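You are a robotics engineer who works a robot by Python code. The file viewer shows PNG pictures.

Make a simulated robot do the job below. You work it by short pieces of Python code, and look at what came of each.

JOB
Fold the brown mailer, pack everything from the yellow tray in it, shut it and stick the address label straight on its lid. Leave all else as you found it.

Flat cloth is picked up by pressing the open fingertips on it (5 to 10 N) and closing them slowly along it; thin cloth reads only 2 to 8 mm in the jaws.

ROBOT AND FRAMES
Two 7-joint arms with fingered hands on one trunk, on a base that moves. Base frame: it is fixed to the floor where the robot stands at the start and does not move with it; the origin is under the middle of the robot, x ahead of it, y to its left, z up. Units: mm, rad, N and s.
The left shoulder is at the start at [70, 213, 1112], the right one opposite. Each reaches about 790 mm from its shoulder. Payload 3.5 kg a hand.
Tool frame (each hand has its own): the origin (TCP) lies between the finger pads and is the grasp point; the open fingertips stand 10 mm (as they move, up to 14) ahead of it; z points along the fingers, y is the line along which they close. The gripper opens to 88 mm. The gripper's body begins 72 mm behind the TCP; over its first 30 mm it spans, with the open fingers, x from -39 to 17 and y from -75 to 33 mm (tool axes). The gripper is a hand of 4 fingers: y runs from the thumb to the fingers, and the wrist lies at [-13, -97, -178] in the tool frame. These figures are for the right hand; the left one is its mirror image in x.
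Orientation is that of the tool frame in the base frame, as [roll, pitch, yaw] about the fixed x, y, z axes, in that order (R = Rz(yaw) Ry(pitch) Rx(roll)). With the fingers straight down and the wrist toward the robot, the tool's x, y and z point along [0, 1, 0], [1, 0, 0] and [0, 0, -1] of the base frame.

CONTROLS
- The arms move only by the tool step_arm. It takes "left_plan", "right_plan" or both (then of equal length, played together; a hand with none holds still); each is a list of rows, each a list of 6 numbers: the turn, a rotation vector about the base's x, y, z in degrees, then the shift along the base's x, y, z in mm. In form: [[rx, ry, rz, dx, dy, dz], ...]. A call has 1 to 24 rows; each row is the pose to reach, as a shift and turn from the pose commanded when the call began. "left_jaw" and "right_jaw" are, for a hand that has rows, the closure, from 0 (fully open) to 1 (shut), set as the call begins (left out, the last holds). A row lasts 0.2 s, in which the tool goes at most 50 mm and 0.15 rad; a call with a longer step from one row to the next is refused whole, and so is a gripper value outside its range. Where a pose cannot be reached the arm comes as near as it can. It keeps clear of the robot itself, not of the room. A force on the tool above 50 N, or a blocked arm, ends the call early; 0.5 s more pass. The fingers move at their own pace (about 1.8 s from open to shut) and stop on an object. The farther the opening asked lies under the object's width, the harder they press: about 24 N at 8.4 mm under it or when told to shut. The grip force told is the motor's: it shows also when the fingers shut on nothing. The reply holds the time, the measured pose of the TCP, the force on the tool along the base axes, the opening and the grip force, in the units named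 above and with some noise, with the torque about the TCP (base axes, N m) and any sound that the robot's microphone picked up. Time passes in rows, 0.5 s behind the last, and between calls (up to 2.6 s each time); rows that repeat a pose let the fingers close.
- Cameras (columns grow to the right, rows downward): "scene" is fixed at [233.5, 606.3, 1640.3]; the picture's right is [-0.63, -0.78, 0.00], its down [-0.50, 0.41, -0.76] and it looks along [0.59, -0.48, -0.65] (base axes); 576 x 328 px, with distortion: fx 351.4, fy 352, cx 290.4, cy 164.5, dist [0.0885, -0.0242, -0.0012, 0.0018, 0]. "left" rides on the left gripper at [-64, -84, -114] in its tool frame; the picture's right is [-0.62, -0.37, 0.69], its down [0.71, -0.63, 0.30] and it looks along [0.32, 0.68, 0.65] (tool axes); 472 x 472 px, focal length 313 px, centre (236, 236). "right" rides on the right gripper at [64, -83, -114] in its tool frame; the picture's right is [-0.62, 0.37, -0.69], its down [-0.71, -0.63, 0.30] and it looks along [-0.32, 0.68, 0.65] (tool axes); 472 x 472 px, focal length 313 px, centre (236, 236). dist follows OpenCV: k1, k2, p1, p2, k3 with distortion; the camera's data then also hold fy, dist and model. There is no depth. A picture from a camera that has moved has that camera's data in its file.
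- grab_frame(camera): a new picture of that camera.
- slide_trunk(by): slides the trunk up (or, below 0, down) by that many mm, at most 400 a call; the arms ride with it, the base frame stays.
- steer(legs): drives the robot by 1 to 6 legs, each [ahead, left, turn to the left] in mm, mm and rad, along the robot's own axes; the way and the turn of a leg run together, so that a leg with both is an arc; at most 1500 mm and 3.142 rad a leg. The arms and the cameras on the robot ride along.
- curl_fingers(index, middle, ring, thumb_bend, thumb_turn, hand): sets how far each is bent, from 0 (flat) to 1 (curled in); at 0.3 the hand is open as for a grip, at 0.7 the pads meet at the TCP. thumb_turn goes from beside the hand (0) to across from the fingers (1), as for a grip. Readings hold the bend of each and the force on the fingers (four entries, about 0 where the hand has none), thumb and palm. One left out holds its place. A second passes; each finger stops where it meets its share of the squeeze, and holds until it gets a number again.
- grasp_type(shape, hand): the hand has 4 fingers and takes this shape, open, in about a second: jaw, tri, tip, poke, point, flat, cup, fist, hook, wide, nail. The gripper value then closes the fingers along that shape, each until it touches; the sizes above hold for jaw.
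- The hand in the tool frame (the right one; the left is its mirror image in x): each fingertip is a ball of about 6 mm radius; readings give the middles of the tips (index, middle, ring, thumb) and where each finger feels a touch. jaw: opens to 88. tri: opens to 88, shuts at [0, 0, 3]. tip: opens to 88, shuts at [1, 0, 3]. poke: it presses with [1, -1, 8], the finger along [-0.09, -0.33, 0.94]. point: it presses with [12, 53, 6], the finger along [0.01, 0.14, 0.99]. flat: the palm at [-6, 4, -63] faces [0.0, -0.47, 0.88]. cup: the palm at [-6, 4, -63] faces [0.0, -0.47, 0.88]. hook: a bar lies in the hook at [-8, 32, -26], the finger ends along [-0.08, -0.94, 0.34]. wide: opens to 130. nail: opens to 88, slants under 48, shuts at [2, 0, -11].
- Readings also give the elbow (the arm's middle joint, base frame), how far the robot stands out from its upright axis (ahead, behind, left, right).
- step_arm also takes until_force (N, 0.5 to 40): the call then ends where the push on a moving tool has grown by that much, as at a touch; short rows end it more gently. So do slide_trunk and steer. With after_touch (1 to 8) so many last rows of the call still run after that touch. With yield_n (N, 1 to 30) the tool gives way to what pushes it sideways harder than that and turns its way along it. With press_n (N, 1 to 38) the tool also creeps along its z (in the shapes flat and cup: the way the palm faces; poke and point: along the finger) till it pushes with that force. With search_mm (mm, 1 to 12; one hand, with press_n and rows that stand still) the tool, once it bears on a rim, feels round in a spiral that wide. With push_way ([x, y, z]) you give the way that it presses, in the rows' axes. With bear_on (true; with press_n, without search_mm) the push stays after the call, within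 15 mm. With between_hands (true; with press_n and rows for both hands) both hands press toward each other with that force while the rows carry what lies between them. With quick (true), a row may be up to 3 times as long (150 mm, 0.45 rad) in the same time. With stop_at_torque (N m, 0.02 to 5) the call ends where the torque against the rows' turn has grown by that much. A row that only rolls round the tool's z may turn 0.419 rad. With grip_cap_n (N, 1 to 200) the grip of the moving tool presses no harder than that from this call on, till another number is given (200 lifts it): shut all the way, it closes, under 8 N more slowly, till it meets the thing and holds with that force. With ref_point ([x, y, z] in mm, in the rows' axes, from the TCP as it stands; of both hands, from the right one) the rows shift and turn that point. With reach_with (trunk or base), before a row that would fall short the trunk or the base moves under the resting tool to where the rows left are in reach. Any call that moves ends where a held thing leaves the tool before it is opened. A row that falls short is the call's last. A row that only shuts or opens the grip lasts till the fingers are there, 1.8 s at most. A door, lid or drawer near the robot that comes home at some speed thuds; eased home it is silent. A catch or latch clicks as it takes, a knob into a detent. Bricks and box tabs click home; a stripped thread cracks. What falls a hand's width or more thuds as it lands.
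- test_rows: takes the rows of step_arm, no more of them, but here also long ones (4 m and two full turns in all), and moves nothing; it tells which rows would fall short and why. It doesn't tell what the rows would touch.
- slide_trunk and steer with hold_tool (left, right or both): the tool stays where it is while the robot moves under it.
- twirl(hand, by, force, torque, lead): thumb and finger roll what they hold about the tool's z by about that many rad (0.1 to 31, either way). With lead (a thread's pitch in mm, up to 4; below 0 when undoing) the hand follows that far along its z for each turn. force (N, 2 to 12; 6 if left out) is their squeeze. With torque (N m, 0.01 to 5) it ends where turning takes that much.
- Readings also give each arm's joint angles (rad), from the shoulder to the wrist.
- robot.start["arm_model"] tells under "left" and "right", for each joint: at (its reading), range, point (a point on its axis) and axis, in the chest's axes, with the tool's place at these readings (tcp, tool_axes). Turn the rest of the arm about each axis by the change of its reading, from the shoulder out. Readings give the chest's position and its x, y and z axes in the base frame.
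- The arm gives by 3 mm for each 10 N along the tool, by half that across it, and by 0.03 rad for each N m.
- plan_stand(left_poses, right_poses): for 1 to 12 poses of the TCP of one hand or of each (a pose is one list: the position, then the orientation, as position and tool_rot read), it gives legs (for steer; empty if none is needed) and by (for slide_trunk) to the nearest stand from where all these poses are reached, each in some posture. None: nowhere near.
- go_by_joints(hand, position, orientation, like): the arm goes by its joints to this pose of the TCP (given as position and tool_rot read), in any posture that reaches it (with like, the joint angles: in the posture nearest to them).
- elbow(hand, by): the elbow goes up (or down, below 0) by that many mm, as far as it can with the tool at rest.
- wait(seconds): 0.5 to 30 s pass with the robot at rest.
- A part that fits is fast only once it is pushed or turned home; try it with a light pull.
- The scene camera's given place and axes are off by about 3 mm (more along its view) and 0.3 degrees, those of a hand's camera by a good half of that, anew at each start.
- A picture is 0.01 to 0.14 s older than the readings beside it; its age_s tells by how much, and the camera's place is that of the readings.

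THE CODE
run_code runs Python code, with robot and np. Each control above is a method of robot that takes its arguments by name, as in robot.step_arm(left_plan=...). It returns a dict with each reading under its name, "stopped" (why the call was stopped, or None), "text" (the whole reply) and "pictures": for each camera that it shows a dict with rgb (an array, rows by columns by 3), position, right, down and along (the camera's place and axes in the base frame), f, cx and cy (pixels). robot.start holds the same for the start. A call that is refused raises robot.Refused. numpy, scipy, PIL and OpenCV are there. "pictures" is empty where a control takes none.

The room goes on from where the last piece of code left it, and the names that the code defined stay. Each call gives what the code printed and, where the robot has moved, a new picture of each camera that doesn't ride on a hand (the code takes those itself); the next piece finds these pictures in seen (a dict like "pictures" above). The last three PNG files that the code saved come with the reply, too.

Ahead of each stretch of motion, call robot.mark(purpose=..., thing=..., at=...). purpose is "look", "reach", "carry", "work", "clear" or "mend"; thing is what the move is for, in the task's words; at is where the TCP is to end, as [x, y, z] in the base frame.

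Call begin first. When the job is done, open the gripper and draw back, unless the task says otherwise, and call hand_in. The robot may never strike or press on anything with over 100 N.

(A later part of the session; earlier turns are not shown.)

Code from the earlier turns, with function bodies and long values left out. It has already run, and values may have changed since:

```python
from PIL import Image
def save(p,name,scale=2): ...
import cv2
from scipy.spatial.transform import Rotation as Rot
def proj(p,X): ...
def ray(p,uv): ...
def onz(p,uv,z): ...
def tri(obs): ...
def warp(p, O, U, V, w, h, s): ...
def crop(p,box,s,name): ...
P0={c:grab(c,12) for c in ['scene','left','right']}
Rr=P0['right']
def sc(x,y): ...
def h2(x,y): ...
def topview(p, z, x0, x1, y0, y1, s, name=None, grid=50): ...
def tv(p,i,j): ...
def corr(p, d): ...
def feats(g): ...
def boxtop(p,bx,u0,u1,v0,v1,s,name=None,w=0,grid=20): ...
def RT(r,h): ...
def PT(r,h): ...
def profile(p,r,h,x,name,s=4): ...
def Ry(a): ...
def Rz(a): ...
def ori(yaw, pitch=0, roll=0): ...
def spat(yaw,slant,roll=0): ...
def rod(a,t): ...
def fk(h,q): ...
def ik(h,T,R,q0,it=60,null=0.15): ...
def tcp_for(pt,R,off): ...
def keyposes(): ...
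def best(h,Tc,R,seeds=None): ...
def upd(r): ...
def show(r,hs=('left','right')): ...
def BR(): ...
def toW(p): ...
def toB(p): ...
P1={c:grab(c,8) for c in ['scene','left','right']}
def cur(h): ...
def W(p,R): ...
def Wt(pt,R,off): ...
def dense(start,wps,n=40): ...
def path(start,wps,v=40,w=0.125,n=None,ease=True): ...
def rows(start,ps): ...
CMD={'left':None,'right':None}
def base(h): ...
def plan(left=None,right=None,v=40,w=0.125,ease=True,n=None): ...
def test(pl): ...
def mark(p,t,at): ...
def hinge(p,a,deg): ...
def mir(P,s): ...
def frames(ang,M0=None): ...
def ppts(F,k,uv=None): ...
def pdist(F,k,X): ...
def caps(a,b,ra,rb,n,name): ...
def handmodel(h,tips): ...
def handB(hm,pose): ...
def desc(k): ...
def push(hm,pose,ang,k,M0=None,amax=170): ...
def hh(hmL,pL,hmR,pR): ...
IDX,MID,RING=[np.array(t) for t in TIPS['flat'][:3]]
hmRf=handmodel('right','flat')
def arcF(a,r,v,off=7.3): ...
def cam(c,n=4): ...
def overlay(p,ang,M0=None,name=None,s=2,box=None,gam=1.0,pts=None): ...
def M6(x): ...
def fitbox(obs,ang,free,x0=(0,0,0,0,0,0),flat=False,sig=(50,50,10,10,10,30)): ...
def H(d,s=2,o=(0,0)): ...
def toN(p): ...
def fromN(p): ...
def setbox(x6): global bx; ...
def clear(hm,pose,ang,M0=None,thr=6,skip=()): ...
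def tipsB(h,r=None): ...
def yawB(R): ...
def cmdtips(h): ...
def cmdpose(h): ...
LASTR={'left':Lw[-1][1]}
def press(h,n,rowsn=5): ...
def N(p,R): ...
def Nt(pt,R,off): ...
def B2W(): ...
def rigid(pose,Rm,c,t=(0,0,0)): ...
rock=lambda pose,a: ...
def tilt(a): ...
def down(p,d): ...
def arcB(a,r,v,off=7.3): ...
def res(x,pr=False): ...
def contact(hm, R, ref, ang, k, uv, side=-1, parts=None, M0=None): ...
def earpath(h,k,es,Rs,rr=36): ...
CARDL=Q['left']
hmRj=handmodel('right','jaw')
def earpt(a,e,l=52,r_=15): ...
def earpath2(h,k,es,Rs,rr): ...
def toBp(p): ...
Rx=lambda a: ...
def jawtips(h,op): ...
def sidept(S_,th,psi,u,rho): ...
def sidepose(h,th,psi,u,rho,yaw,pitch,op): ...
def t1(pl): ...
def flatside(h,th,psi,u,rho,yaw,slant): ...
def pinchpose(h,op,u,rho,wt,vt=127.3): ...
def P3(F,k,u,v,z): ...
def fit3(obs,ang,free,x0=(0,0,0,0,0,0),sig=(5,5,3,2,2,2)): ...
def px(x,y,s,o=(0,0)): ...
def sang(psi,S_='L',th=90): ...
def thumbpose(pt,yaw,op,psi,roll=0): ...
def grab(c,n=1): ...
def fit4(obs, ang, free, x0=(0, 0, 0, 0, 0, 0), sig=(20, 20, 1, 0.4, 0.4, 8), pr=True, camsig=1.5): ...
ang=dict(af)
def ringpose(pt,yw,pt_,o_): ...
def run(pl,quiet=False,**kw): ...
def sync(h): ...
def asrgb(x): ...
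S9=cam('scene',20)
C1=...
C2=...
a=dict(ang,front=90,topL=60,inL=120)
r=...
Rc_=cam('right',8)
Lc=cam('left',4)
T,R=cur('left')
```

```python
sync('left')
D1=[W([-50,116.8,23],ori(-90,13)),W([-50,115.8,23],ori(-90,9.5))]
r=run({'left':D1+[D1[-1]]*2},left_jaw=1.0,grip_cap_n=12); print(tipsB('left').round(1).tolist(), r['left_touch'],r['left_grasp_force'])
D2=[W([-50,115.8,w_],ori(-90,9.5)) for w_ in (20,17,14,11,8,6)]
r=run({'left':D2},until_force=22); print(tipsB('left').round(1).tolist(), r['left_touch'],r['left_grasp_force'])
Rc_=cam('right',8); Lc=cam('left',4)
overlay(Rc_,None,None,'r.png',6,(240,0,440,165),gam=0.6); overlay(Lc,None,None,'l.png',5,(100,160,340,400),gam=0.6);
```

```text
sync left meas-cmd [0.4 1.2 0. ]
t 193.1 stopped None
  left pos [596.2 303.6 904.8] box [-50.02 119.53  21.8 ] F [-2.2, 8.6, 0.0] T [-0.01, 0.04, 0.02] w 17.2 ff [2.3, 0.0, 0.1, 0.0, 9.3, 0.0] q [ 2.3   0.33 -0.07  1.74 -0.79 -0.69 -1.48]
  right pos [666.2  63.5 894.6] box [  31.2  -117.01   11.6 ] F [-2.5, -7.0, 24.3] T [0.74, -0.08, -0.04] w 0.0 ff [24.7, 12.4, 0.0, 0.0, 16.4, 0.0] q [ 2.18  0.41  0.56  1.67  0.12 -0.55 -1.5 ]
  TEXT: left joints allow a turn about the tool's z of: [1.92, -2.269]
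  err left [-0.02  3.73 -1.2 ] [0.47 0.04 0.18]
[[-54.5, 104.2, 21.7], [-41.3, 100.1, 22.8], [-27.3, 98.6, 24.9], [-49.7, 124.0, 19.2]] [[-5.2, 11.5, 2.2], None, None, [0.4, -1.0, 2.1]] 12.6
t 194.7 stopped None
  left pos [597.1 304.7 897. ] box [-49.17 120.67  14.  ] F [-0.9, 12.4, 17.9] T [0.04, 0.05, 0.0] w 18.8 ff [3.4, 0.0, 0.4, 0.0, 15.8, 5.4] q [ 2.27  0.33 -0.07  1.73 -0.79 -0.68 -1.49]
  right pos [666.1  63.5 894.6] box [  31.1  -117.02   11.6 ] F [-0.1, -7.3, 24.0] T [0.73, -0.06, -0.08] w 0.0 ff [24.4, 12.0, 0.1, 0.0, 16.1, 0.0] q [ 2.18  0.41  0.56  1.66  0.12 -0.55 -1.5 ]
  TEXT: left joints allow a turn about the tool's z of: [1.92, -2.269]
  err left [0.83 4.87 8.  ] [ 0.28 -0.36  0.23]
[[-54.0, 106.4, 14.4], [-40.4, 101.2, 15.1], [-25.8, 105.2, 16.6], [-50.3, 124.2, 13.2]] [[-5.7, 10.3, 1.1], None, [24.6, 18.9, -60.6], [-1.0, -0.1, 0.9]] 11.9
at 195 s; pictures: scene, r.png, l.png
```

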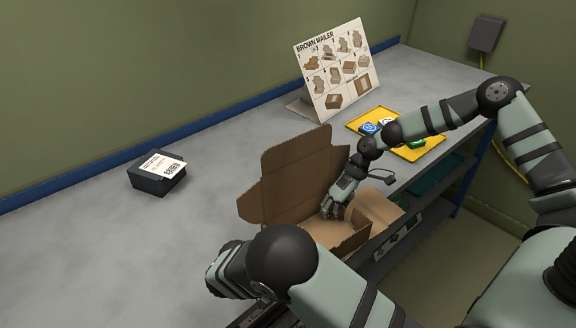

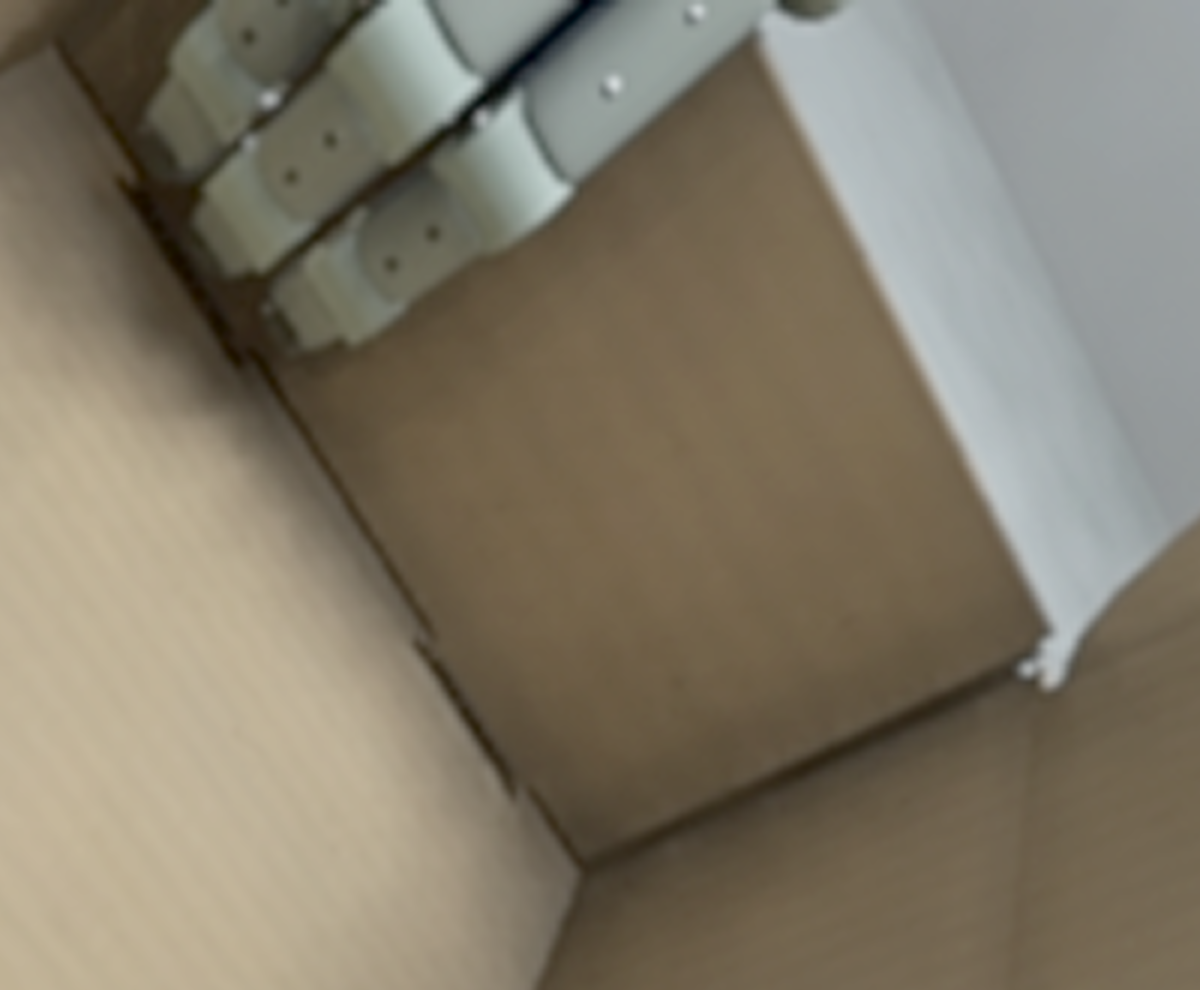

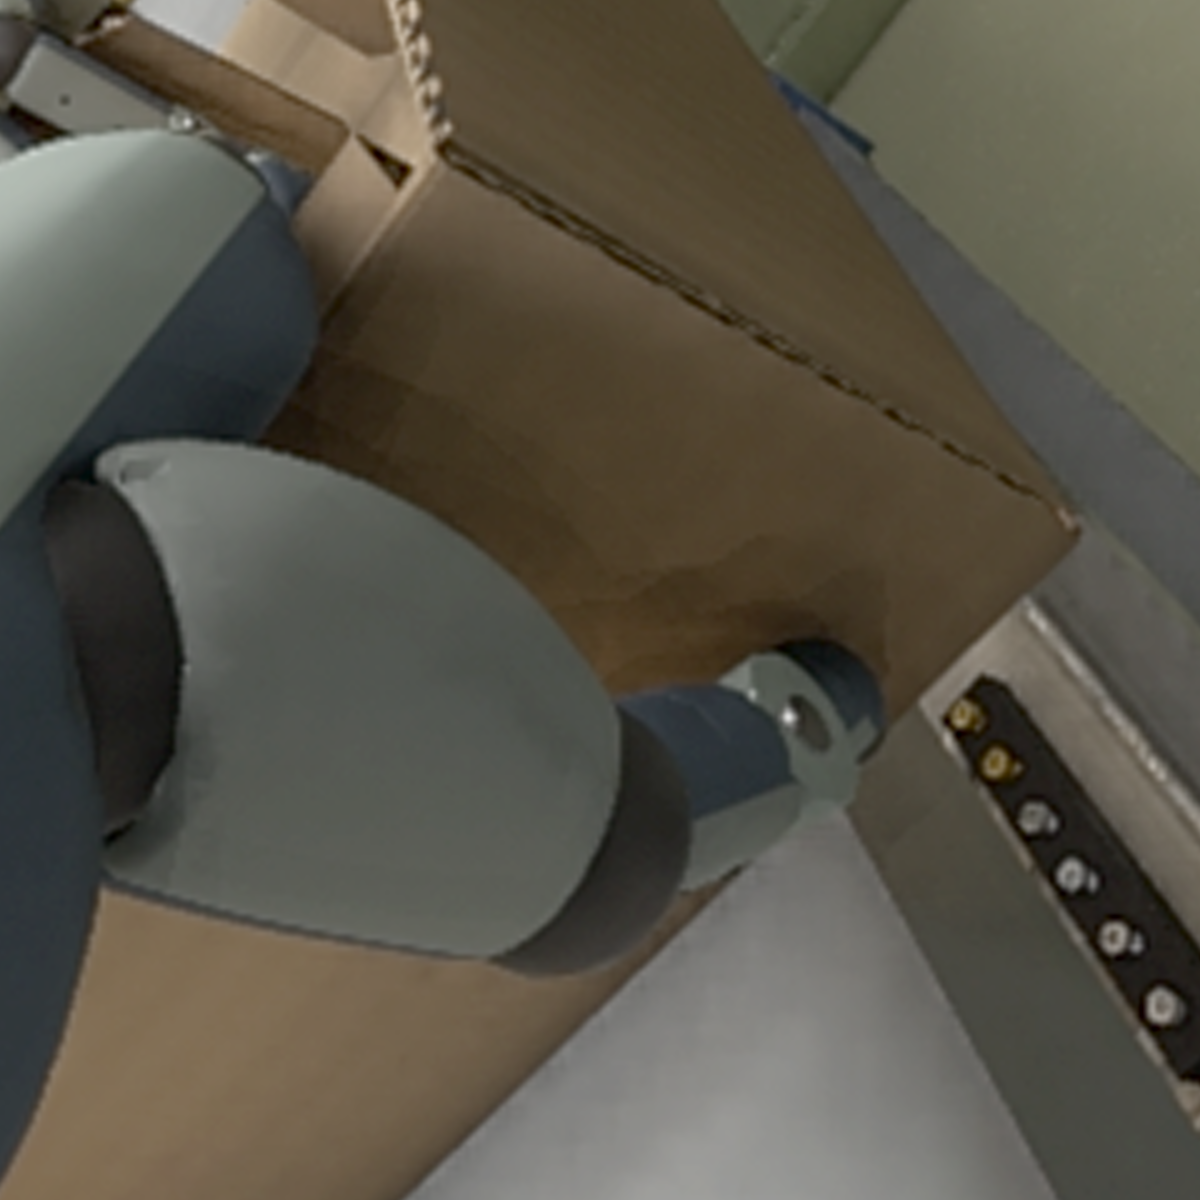

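```python
d=BR()@np.array([0,6.0,0])
r=upd(robot.step_arm(left_plan=[[0,0,0,*(d*k)] for k in (0.5,1,1,1,1,1,1)],press_n=28,push_way=[0,0,-1],grip_cap_n=16)); CMD['left']=None; show(r); print(tipsB('left').round(1).tolist(), r['left_touch'],r['left_grasp_force'])
Rc_=cam('right',8); Lc=cam('left',4)
overlay(Rc_,None,None,'r.png',6,(240,0,440,165),gam=0.6); overlay(Lc,None,None,'l.png',5,(100,160,340,400),gam=0.6);
```

```text
t 196.4 stopped None
  left pos [597.4 306.2 895. ] box [-48.94 122.18  12.  ] F [-0.9, 4.4, 29.9] T [0.45, 0.04, -0.04] w 17.1 ff [10.1, 0.1, 1.9, 0.0, 18.5, 13.0] q [ 2.27  0.33 -0.08  1.72 -0.79 -0.68 -1.5 ]
  right pos [665.8  63.1 894.7] box [  30.82 -117.43   11.7 ] F [0.7, -3.5, 21.0] T [0.69, -0.05, -0.12] w 0.0 ff [23.4, 9.8, 0.1, 0.0, 14.5, 0.1] q [ 2.18  0.4   0.56  1.66  0.12 -0.54 -1.5 ]
  TEXT: left joints allow a turn about the tool's z of: [1.92, -2.443]
[[-53.9, 108.0, 12.3], [-39.9, 103.7, 13.0], [-25.7, 106.6, 14.6], [-50.6, 124.2, 11.2]] [[-10.0, 20.3, -60.5], None, [25.5, 19.8, -60.4], [-1.4, 0.9, 0.7]] 16.3
at 196 s; pictures: scene, r.png, l.png
```

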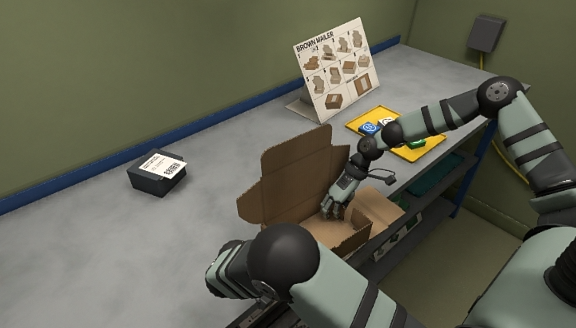

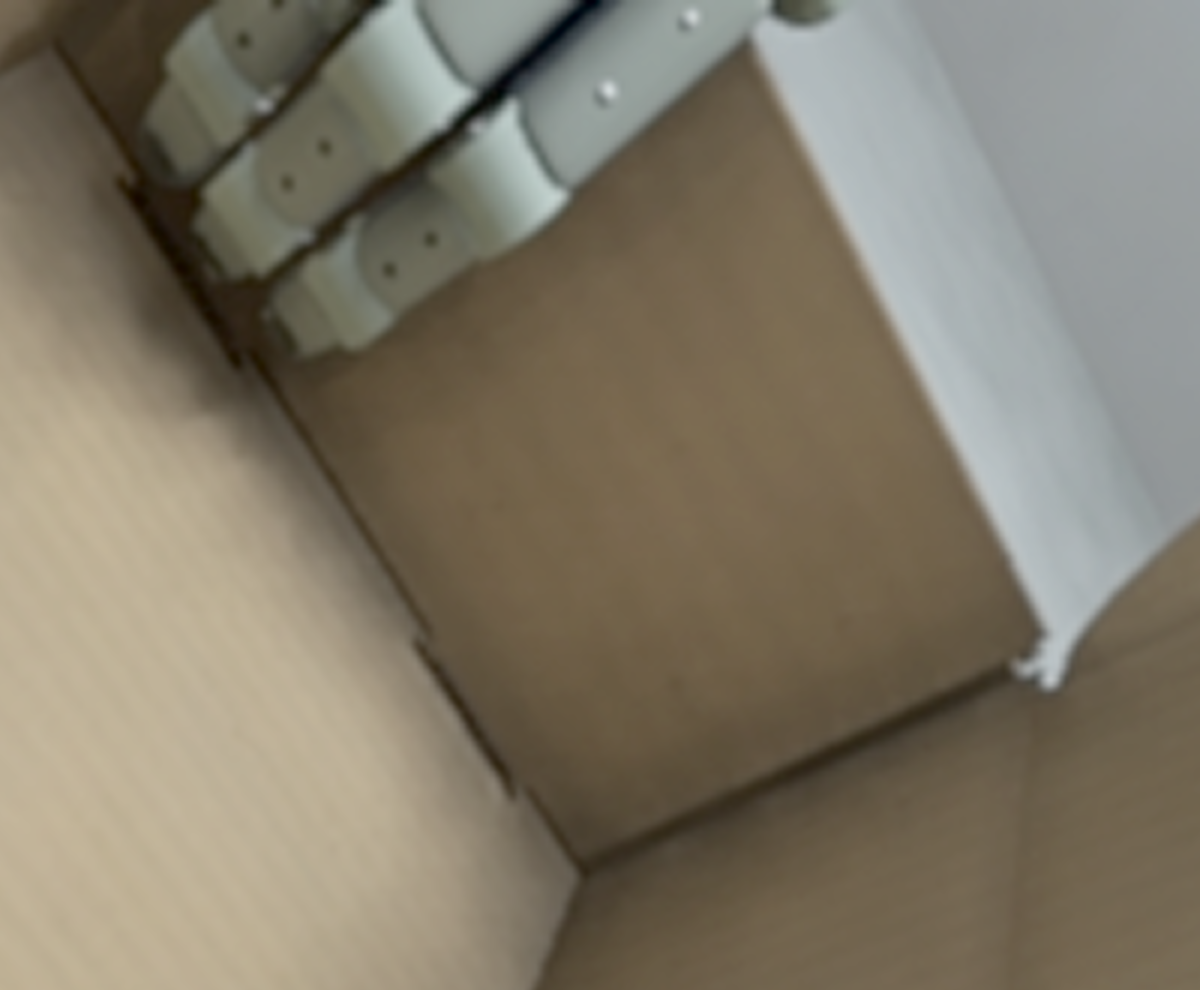

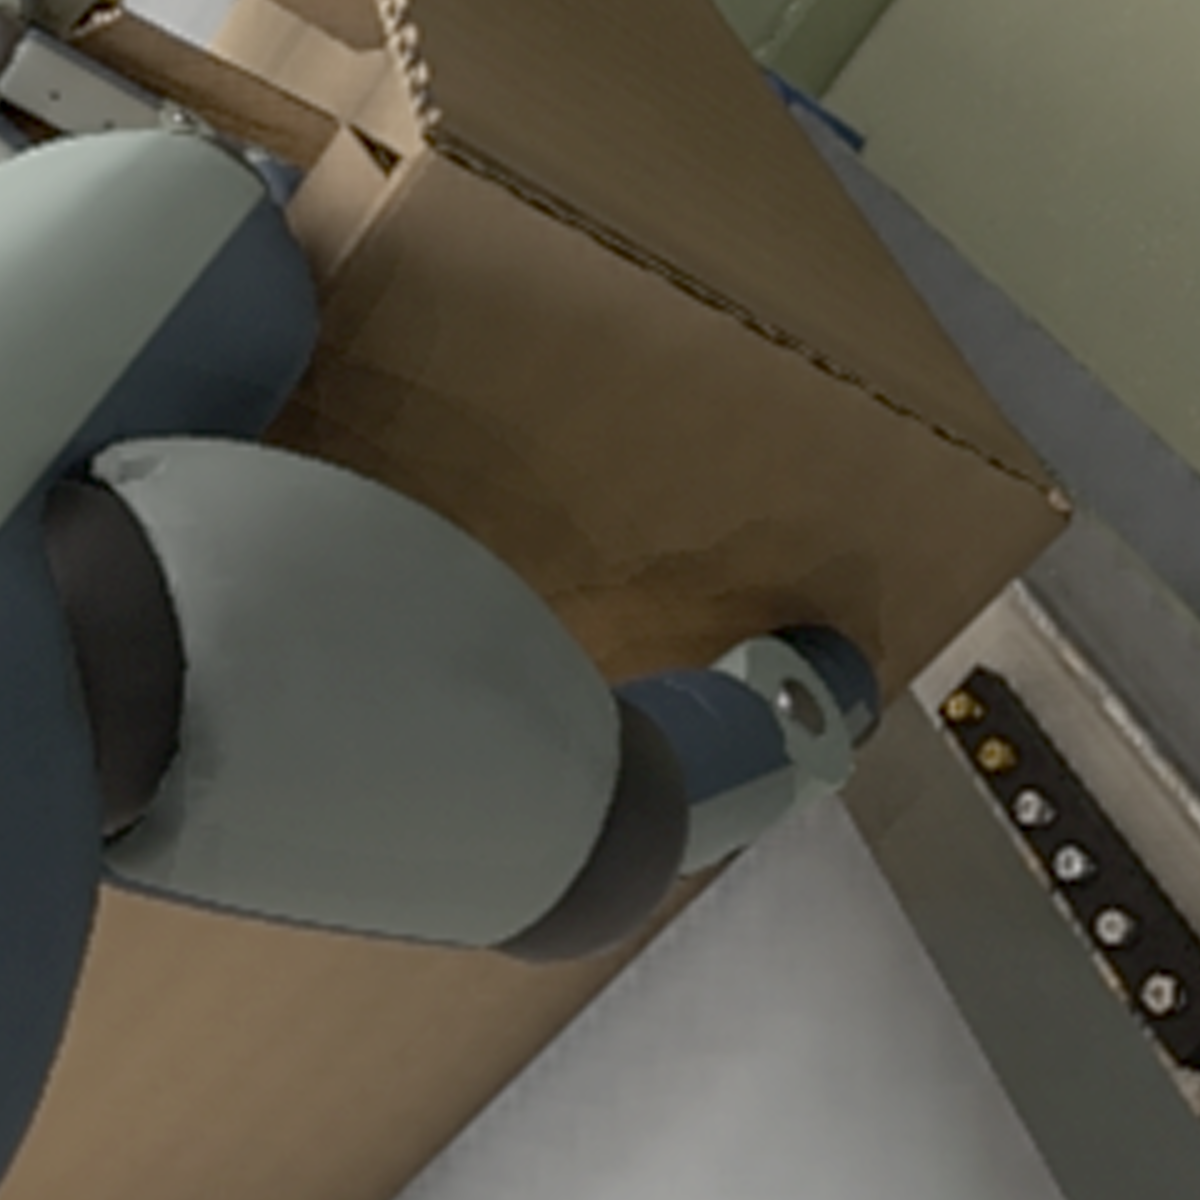

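```python
Lc=cam('left',24); Rc_=cam('right',24)
overlay(Lc,None,None,'l.png',20,(150,168,205,223),gam=0.6)
overlay(Rc_,None,None,'r.png',20,(298,98,352,152),gam=0.6);
o=(150,168)
for t2 in (90,75,60,45):
    F=frames(dict(ang,outL=90,topL=t2,inL=180-t2,front=90))
    P_=np.array([((proj(Lc,P3(F,*f)[None])[0]-o+.5)*20) for f in [('outL',-78.05,193.6,-2.6),('outL',-78.05,193.6,0),('topL',-74.1,199.6,-2.6),('topL',-74.1,193.6,-2.6),('inL',-74.1,199.6,-2.6),('front',-152.15,115.1,-2.6),('front',-152.15,115.1,0)]])
    print(t2,P_[0].round(),(P_[1:]-P_[0]).round().tolist())
o=(298,98)
for t2 in (90,60):
    F=frames(dict(ang,outL=90,topL=t2,inL=180-t2))
    P_=np.array([((proj(Rc_,P3(F,*f)[None])[0]-o+.5)*20) for f in [('base',52,108.3,0),('base',28.5,108.3,0),('base',52,114.7,0),('inL',71.1,272.2,-2.6),('inL',52,272.2,-2.6),('inL',51,274.8,-2.6),('base',75.3,110,0)]])
    print(t2,P_[0].round(),(P_[1:]-P_[0]).round().tolist())
Image.fromarray(cv2.resize(topview(Rr,883,600,700,-20,80,8) if False else CARDL['rgb'][420:472,220:472],None,fx=5,fy=5,interpolation=cv2.INTER_CUBIC)).save('a.png')
```

```text
90 [765. 463.] [[-20.0, -67.0], [-234.0, -50.0], [-196.0, 103.0], [-182.0, -48.0], [-41.0, -102.0], [-120.0, 8.0]]
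75 [765. 463.] [[-20.0, -67.0], [-300.0, -75.0], [-191.0, 113.0], [-250.0, -82.0], [-41.0, -102.0], [-120.0, 8.0]]
60 [765. 463.] [[-20.0, -67.0], [-356.0, -87.0], [-183.0, 125.0], [-312.0, -104.0], [-41.0, -102.0], [-120.0, 8.0]]
45 [765. 463.] [[-20.0, -67.0], [-399.0, -83.0], [-171.0, 137.0], [-365.0, -113.0], [-41.0, -102.0], [-120.0, 8.0]]
90 [506. 667.] [[-257.0, -395.0], [28.0, -57.0], [238.0, 267.0], [40.0, -39.0], [-16.0, -30.0], [248.0, 355.0]]
60 [506. 667.] [[-257.0, -395.0], [28.0, -57.0], [293.0, 232.0], [95.0, -76.0], [39.0, -66.0], [248.0, 355.0]]
at 196 s; pictures: l.png, r.png, a.png
```

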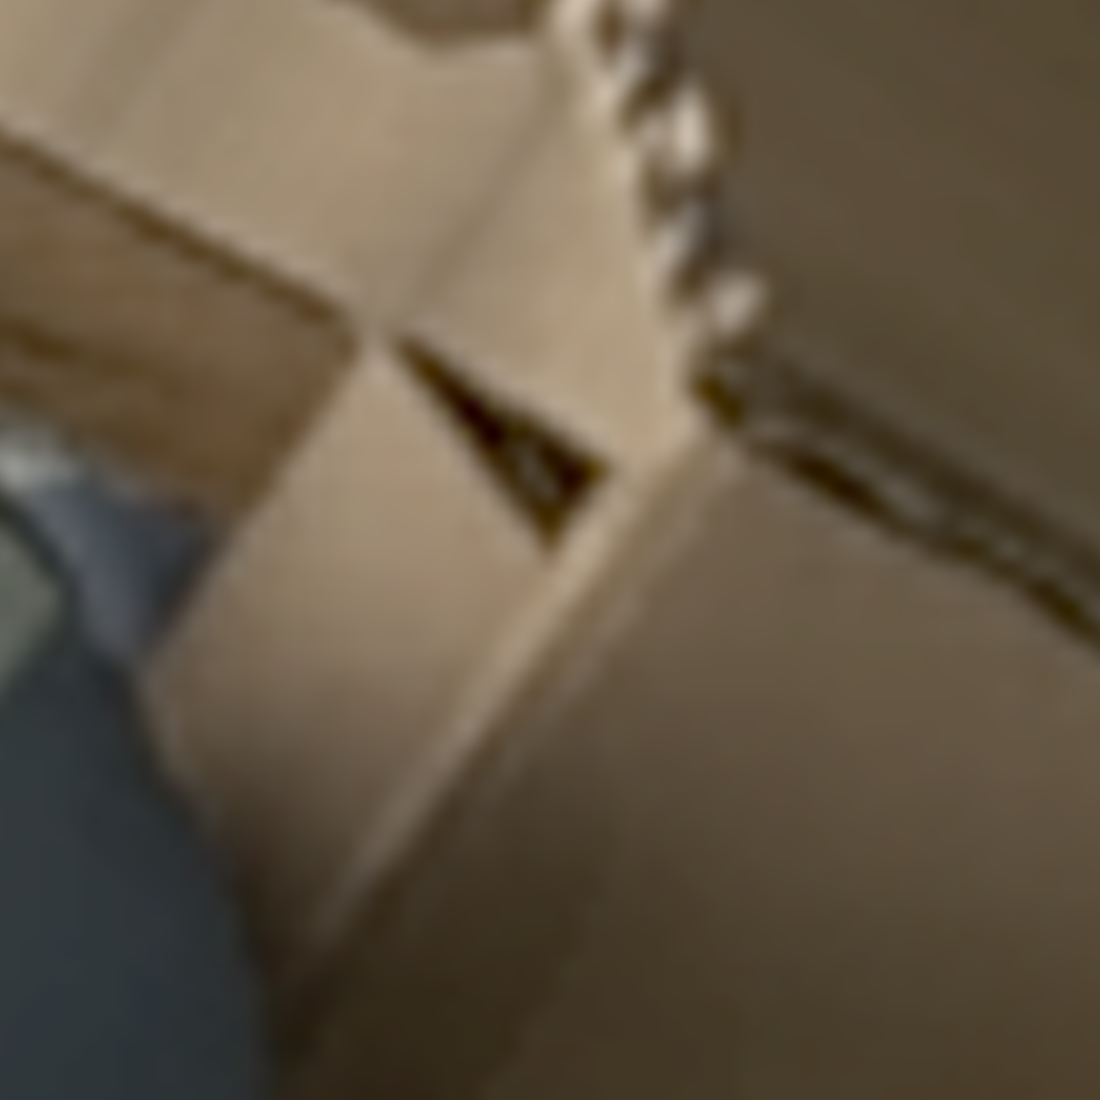

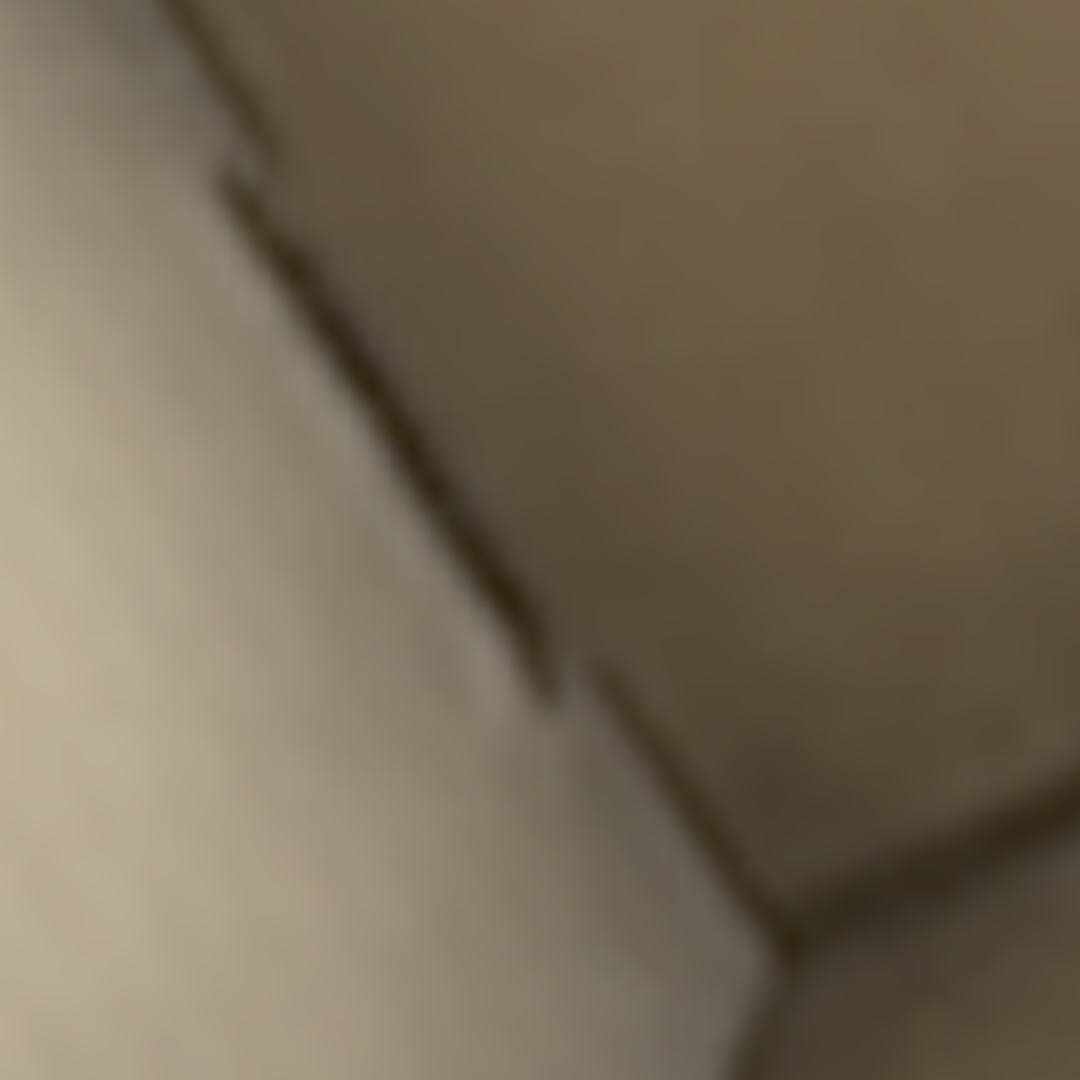

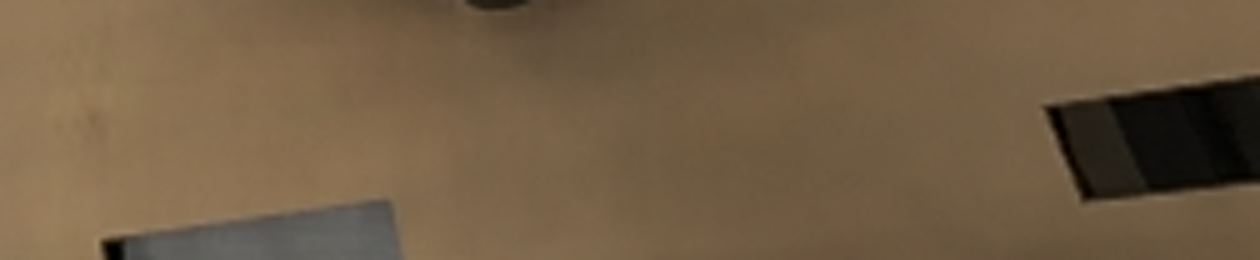

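```python
LASTR['left']=D2[-1][1]
r=upd(robot.curl_fingers(thumb_bend=0.55,hand='left')); show(r,('left',)); print(tipsB('left').round(1).tolist(), r['left_touch'],r['left_bend'])
ax=BR()@np.array([1.,0,0]); d=BR()@np.array([0,-1.5,0])
r=upd(robot.step_arm(left_plan=[[*(ax*2.0*k),*(d*k)] for k in (0.33,0.66,1,1,1,1)],press_n=33,push_way=[0,0,-1])); CMD['left']=None; show(r); print(tipsB('left').round(1).tolist(), r['left_touch'],r['left_grasp_force'])
Lc=cam('left',8); Rc_=cam('right',8)
overlay(Lc,None,None,'l.png',10,(135,160,245,270),gam=0.6)
overlay(Rc_,None,None,'r.png',6,(240,0,440,165),gam=0.6);
```

```text
t 197.5 stopped None
  left pos [597.8 302.5 894.1] box [-48.37 118.5   11.1 ] F [-0.4, -2.5, 22.4] T [-0.08, 0.06, 0.02] w 26.2 ff [3.0, 0.0, 0.2, 0.0, 0.3, 19.7] q [ 2.26  0.34 -0.07  1.72 -0.8  -0.68 -1.5 ]
  TEXT: heard: click, click
[[-53.2, 106.5, 12.3], [-39.3, 100.0, 12.4], [-25.6, 103.5, 14.0], [-45.6, 145.2, 4.8]] [[-5.0, 8.8, 1.2], None, None, [8.0, -31.3, 8.2]] [0.67, 0.6, 0.62, 0.57, 1.0]
t 198.9 stopped None
  left pos [597.  302.7 893.1] box [-49.17 118.67  10.1 ] F [0.2, 2.8, 33.1] T [-0.47, 0.19, 0.05] w 25.9 ff [2.5, 0.1, 0.0, 0.0, 0.8, 30.2] q [ 2.26  0.32 -0.08  1.72 -0.79 -0.67 -1.51]
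  right pos [665.9  61.8 895.8] box [  30.98 -118.73   12.8 ] F [1.9, -3.5, 22.8] T [0.7, -0.01, -0.13] w 0.0 ff [25.1, 9.8, 0.1, 0.0, 14.5, 0.0] q [ 2.18  0.41  0.56  1.66  0.12 -0.54 -1.5 ]
  TEXT: left joints allow a turn about the tool's z of: [1.92, -2.269]
[[-54.0, 106.6, 11.1], [-40.2, 100.2, 11.1], [-26.5, 103.6, 12.8], [-46.4, 145.5, 4.2]] [[-6.2, 7.8, 1.1], None, None, [6.6, -30.2, 8.6]] 16.8
at 199 s; pictures: scene, l.png, r.png
```

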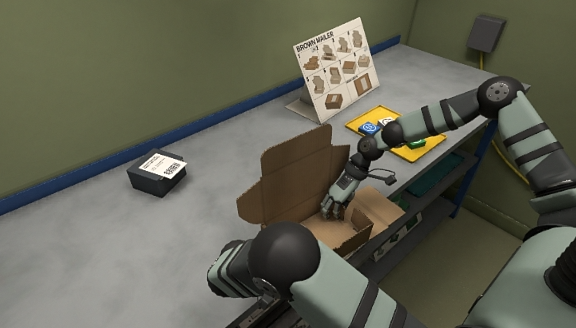

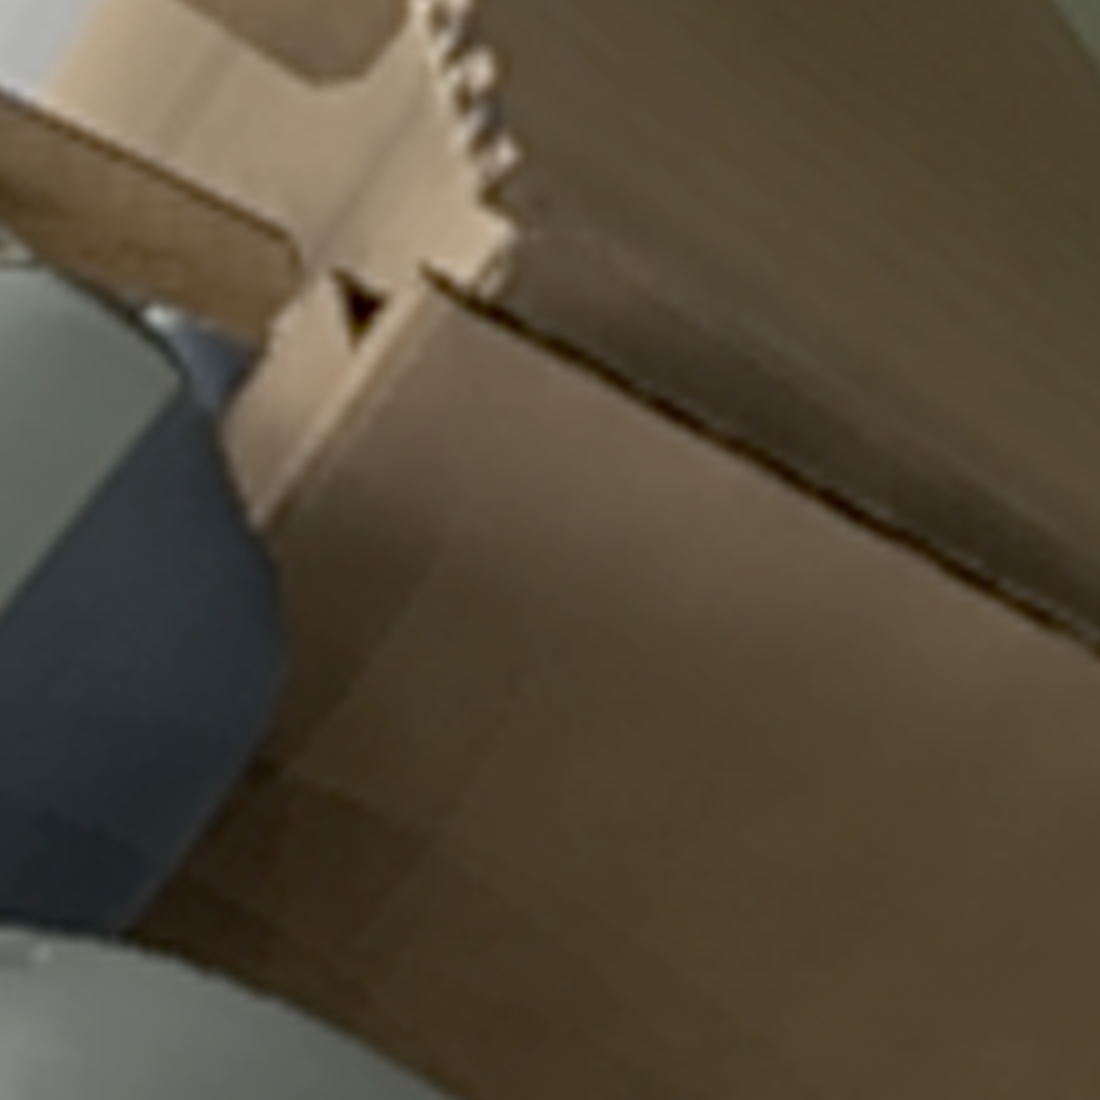

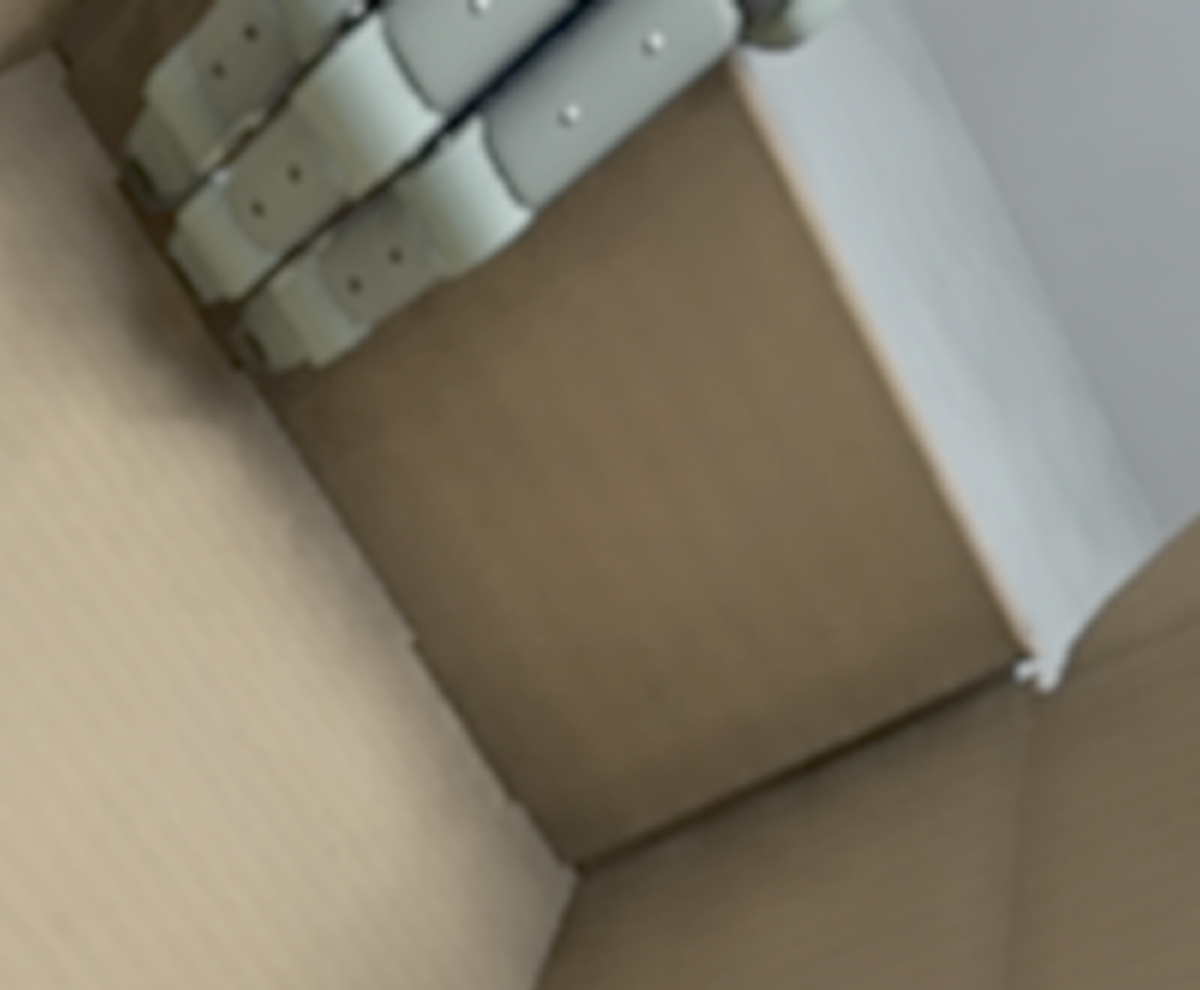

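```python
LASTR['left']=Rot.from_rotvec(ax*np.radians(2.0)).as_matrix()@D2[-1][1]; sync('left')
ang.update(front=85.5,back=87.5,topL=90,inL=90,outL=90,feL=90,beL=90)
oD=72; hmD=handmodel('left',jawtips('left',oD))
WD=[W([-48,117,45],ori(-88,6)),W([-38,106,92],ori(-84,3)),W([-5,65,104],ori(-78,1.5)),W([18,38,75],ori(-74,1.5)),W([22,35,16],ori(-74,1.5))]
pl=plan(left=WD,v=30,w=0.1)
for p in pl['left'][2:]: print(toB(p[0]).round(0),clear(hmD,p,ang,thr=10))
print(t1(pl))
```

```text
sync left meas-cmd [ 1.3 -2.  16.1]
[-45. 114.  68.] []
[-37. 104.  93.] []
[-19.  83. 102.] []
[ -1.  60. 103.] []
[14. 42. 86.] []
[20. 36. 58.] []
[22. 35. 29.] []
[22. 35. 16.] ['base:thumb 5@(10,75)', 'back:ring1 10@(126,-0)', 'bench:thumb 8']
(10, 'every row is in reach')
at 199 s; pictures: scene
```

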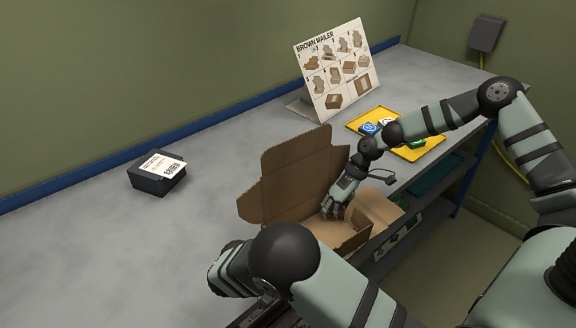

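```python
WD=[W([-48,117,45],ori(-88,6)),W([-38,106,94],ori(-84,3)),W([-7,65,104],ori(-78,1.5)),W([15,38,75],ori(-75,1.5)),W([18,35,13],ori(-75,1.5))]
pl=plan(left=WD,v=30,w=0.1)
mark('reach','base of the brown mailer (to hold it)',WD[-1][0])
r=run(pl,left_jaw=1-oD/88,grip_cap_n=200)
r=press('left',26,5); show(r,('right',))
Rc_=cam('right',4); Lc=cam('left',4)
overlay(Rc_,ang,None,'r.png',2,gam=0.7); overlay(Lc,ang,None,'l.png',2,gam=0.7);
```

```text
t 201.5 stopped None
  left pos [659.4 213.6 898.5] box [17.35 32.6  15.5 ] F [-0.3, 0.3, 0.2] T [-0.02, 0.01, 0.03] w 71.4 ff [0.1, 0.1, 0.0, 0.0, 0.0, 0.0] q [ 2.26  0.08  0.11  1.63 -0.59 -0.44 -1.1 ]
  right pos [666.5  62.1 895.7] box [  31.57 -118.4    12.7 ] F [-2.5, -4.5, 23.4] T [0.74, -0.07, -0.05] w 0.0 ff [25.2, 10.9, 0.1, 0.0, 15.6, 0.1] q [ 2.18  0.41  0.56  1.67  0.12 -0.55 -1.5 ]
  TEXT: left joints allow a turn about the tool's z of: [2.793, -1.396]
  err left [-0.65 -2.4   2.5 ] [ 0.24  0.11 -0.04]
t 203.0 stopped None
  left pos [662.  211.4 891. ] box [20.05 30.53  8.  ] F [-3.3, 0.1, 26.7] T [0.31, 0.07, -0.03] w 71.9 ff [0.0, 11.8, 0.1, 0.0, 15.2, 0.0] q [ 2.23  0.07  0.1   1.61 -0.59 -0.42 -1.11]
  TEXT: left joints allow a turn about the tool's z of: [2.793, -1.571]
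[0.37, 0.38, 0.38, 0.37, 0.98] [[25.5, -11.8, 5.8], [39.2, -7.4, 6.4], [52.3, -4.3, 9.4], [8.8, 73.4, 5.0]]
t 203.0 stopped None
  right pos [666.   61.8 895.8] box [  31.08 -118.72   12.8 ] F [0.9, -3.0, 23.0] T [0.7, -0.04, -0.12] w 0.0 ff [26.0, 9.2, 0.0, 0.0, 14.3, 0.1] q [ 2.18  0.4   0.56  1.66  0.12 -0.54 -1.5 ]
  TEXT: left joints allow a turn about the tool's z of: [2.793, -1.571]
at 203 s; pictures: scene, r.png, l.png
```

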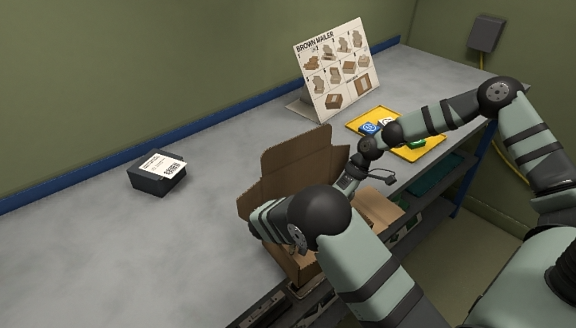

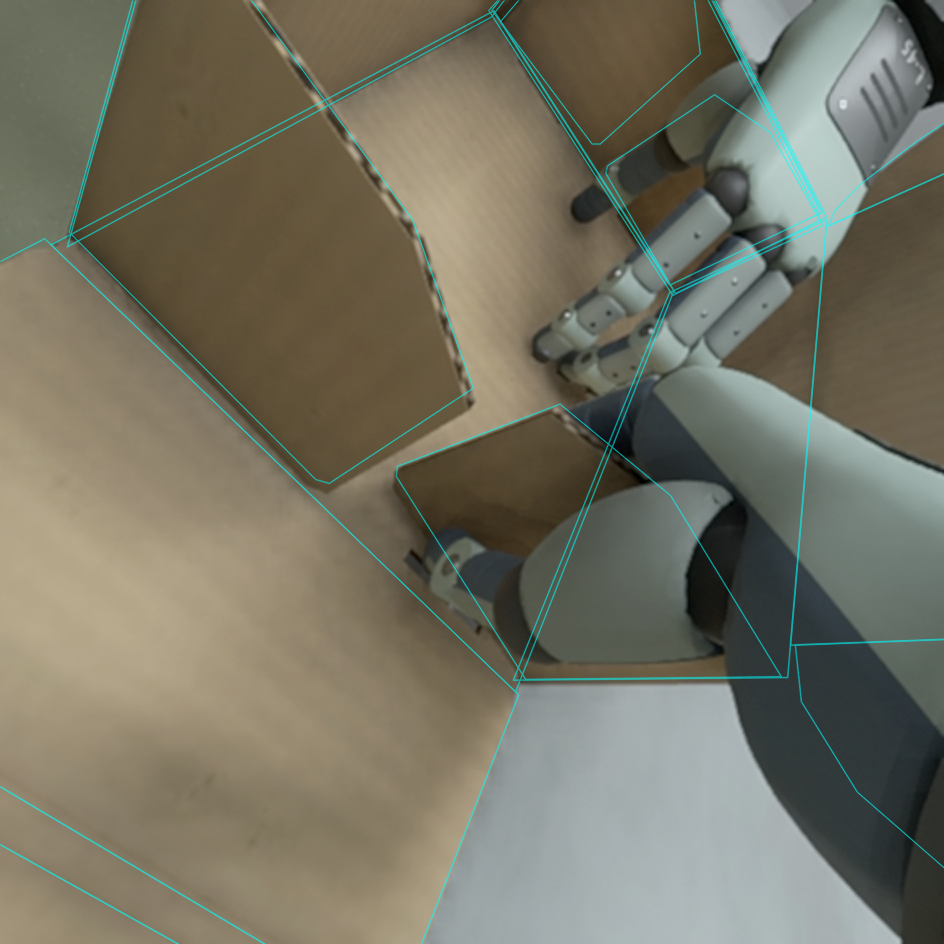

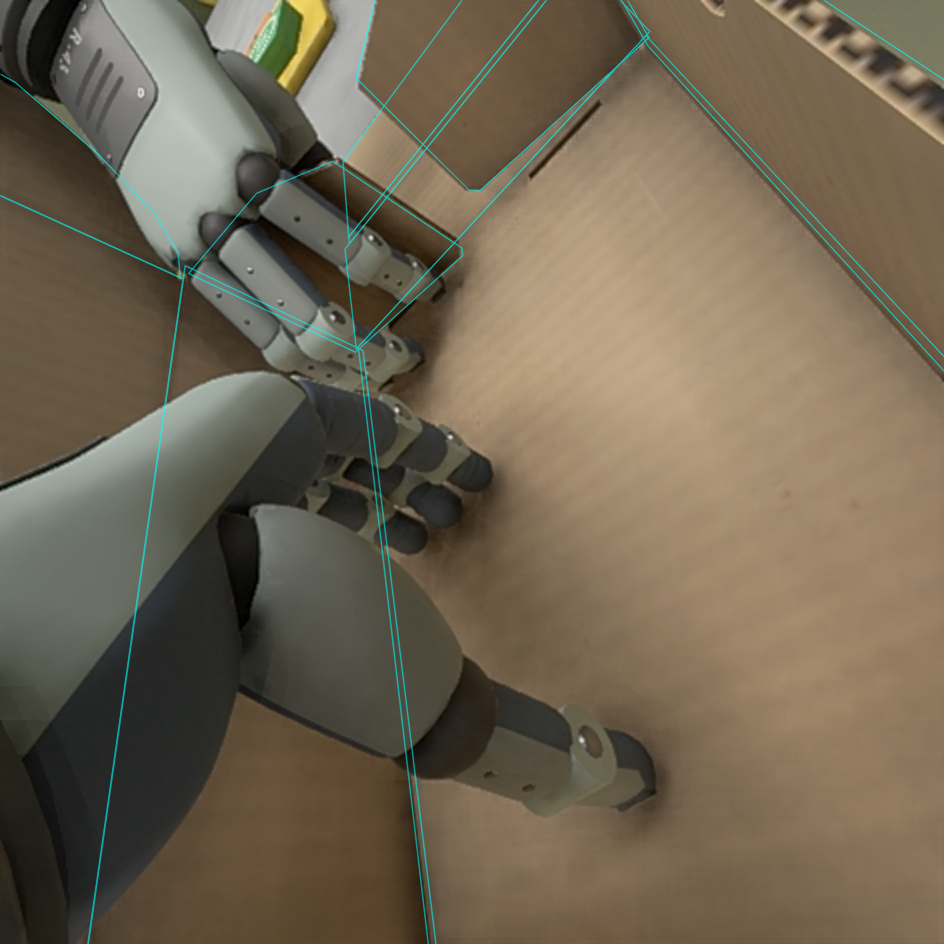

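```python
LASTR['left']=WD[-1][1]
print(toB(cmdpose('right')[0]), toB(cur('right')[0]))
ang.update(front=86,feR=85,beR=80,back=85.5)
es=[(84,54,85.5),(110,54,85.5),(135,54,85.5),(155,52,85.5),(168,50,86.5)]; Rs=[spat(y,40) for y in (86,85,82,78,74)]
EB=earpath2('right','beR',es,Rs,42)
for p,e in zip(EB,es):
    a=dict(ang,beR=e[0]); print(e,toB(p[0]+p[1]@MID).round(0),clear(hmRf,p,a,thr=10))
hovR=Wt([22,-152,62],spat(86,36),MID)
print('hover',toB(hovR[0]),clear(hmRf,hovR,ang,thr=20),clear(hmRj,hovR,ang,thr=20))
o_=44; hmRs=handmodel('right',jawtips('right',o_))
RW=[W([30,-120,50],ori(85,-5)),W([25,-130,92],ori(85,-5)),W([20,-180,92],ori(86,-7)),W(toB(hovR[0])+[0,0,0],spat(86,36))]
sync('right')
pl=plan(right=RW,v=30)
for p in pl['right']: print(toB(p[0]).round(0),clear(hmRs,p,ang,thr=10))
print(t1(pl))
```

```text
[  30.41 -120.47   -1.32] [  31.08 -118.72   12.8 ]
(84, 54, 85.5) [  27. -128.   45.] ['beR:middle -0@(119,-169)']
(110, 54, 85.5) [  27. -103.   45.] ['feR:index 7@(-136,-202)', 'beR:middle -0@(119,-169)']
(135, 54, 85.5) [ 33. -86.  44.] ['feR:thumb 5@(-148,-182)', 'beR:ring -0@(124,-152)']
(155, 52, 85.5) [ 43. -75.  44.] ['beR:ring -0@(124,-152)']
(168, 50, 86.5) [ 50. -70.  42.] ['back:ring 8@(124,-81)', 'beR:ring 1@(124,-152)']
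hover [   6.33 -241.29   57.81] ['beR:middle 19@(135,-180)'] []
sync right meas-cmd [ 0.7  1.8 14.1]
[  30. -120.   14.] ['base:middle -1@(41,-93)', 'beR:thumb1 -2@(149,-181)', 'outR:thumb 5@(29,-148)', 'bench:middle 2']
[  30. -120.   41.] []
[  29. -122.   69.] []
[  25. -131.   92.] []
[  22. -159.   92.] ['beR:middle 7@(157,-167)']
[  19. -186.   92.] []
[  14. -211.   82.] []
[   9. -232.   66.] []
[   6. -241.   58.] []
(9, 'every row is in reach')
at 203 s; pictures: scene
```

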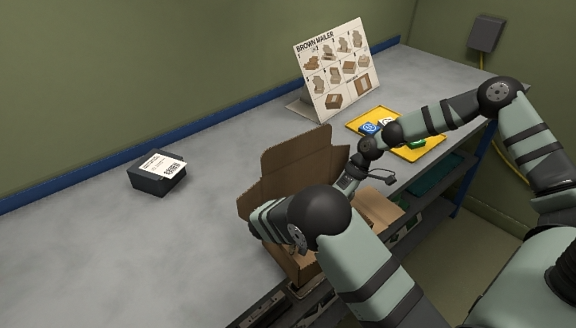

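```python
hovR=Wt([24,-152,62],spat(86,42),MID)
RW=[W([30,-121,50],ori(85,-5)),W([25,-132,96],ori(85,-6)),W([20,-182,96],ori(86,-9)),hovR]
mark('clear','right back ear of the brown mailer',hovR[0])
r=run(plan(right=RW,v=30),right_jaw=0.5)
r=upd(robot.grasp_type(shape='flat',hand='right')); show(r)
Lc=cam('left',4); Sc=cam('scene'); Rc_=cam('right',4)
overlay(Lc,ang,None,'l.png',2,gam=0.7); overlay(Rc_,ang,None,'r.png',2,gam=0.7);
```

```text
t 206.1 stopped None
  left pos [661.3 213.2 892.1] box [19.27 32.29  9.1 ] F [-7.5, 2.7, 27.4] T [0.36, 0.09, 0.02] w 72.2 ff [0.0, 10.7, 0.0, 0.0, 16.6, 0.0] q [ 2.24  0.07  0.1   1.62 -0.59 -0.43 -1.11]
  right pos [639.5 -58.4 950.4] box [  10.27 -240.03   67.4 ] F [0.2, 0.6, 0.1] T [0.01, 0.03, -0.01] w 49.3 ff [0.1, 0.0, 0.0, 0.1, 0.0, 0.0] q [ 2.51  0.52  0.35  1.8   0.29 -0.71 -1.61]
  TEXT: right joints allow a turn about the tool's z of: [3.142, -2.094]
  err right [1.93 1.2  0.15] [ 0.09 -0.07  0.25]
t 207.0 stopped None
  left pos [661.4 213.3 892.1] box [19.36 32.4   9.1 ] F [-6.6, 2.8, 28.6] T [0.33, 0.1, 0.06] w 72.2 ff [0.1, 10.9, 0.1, 0.0, 16.7, 0.1] q [ 2.24  0.07  0.1   1.62 -0.59 -0.43 -1.11]
  right pos [639.4 -58.3 950.6] box [  10.16 -239.94   67.6 ] F [1.0, -0.5, -0.2] T [0.02, 0.03, -0.01] w 80.3 ff [0.0, 0.1, 0.1, 0.0, 0.0, 0.0] q [ 2.51  0.52  0.35  1.8   0.29 -0.71 -1.61]
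at 207 s; pictures: scene, l.png, r.png
```

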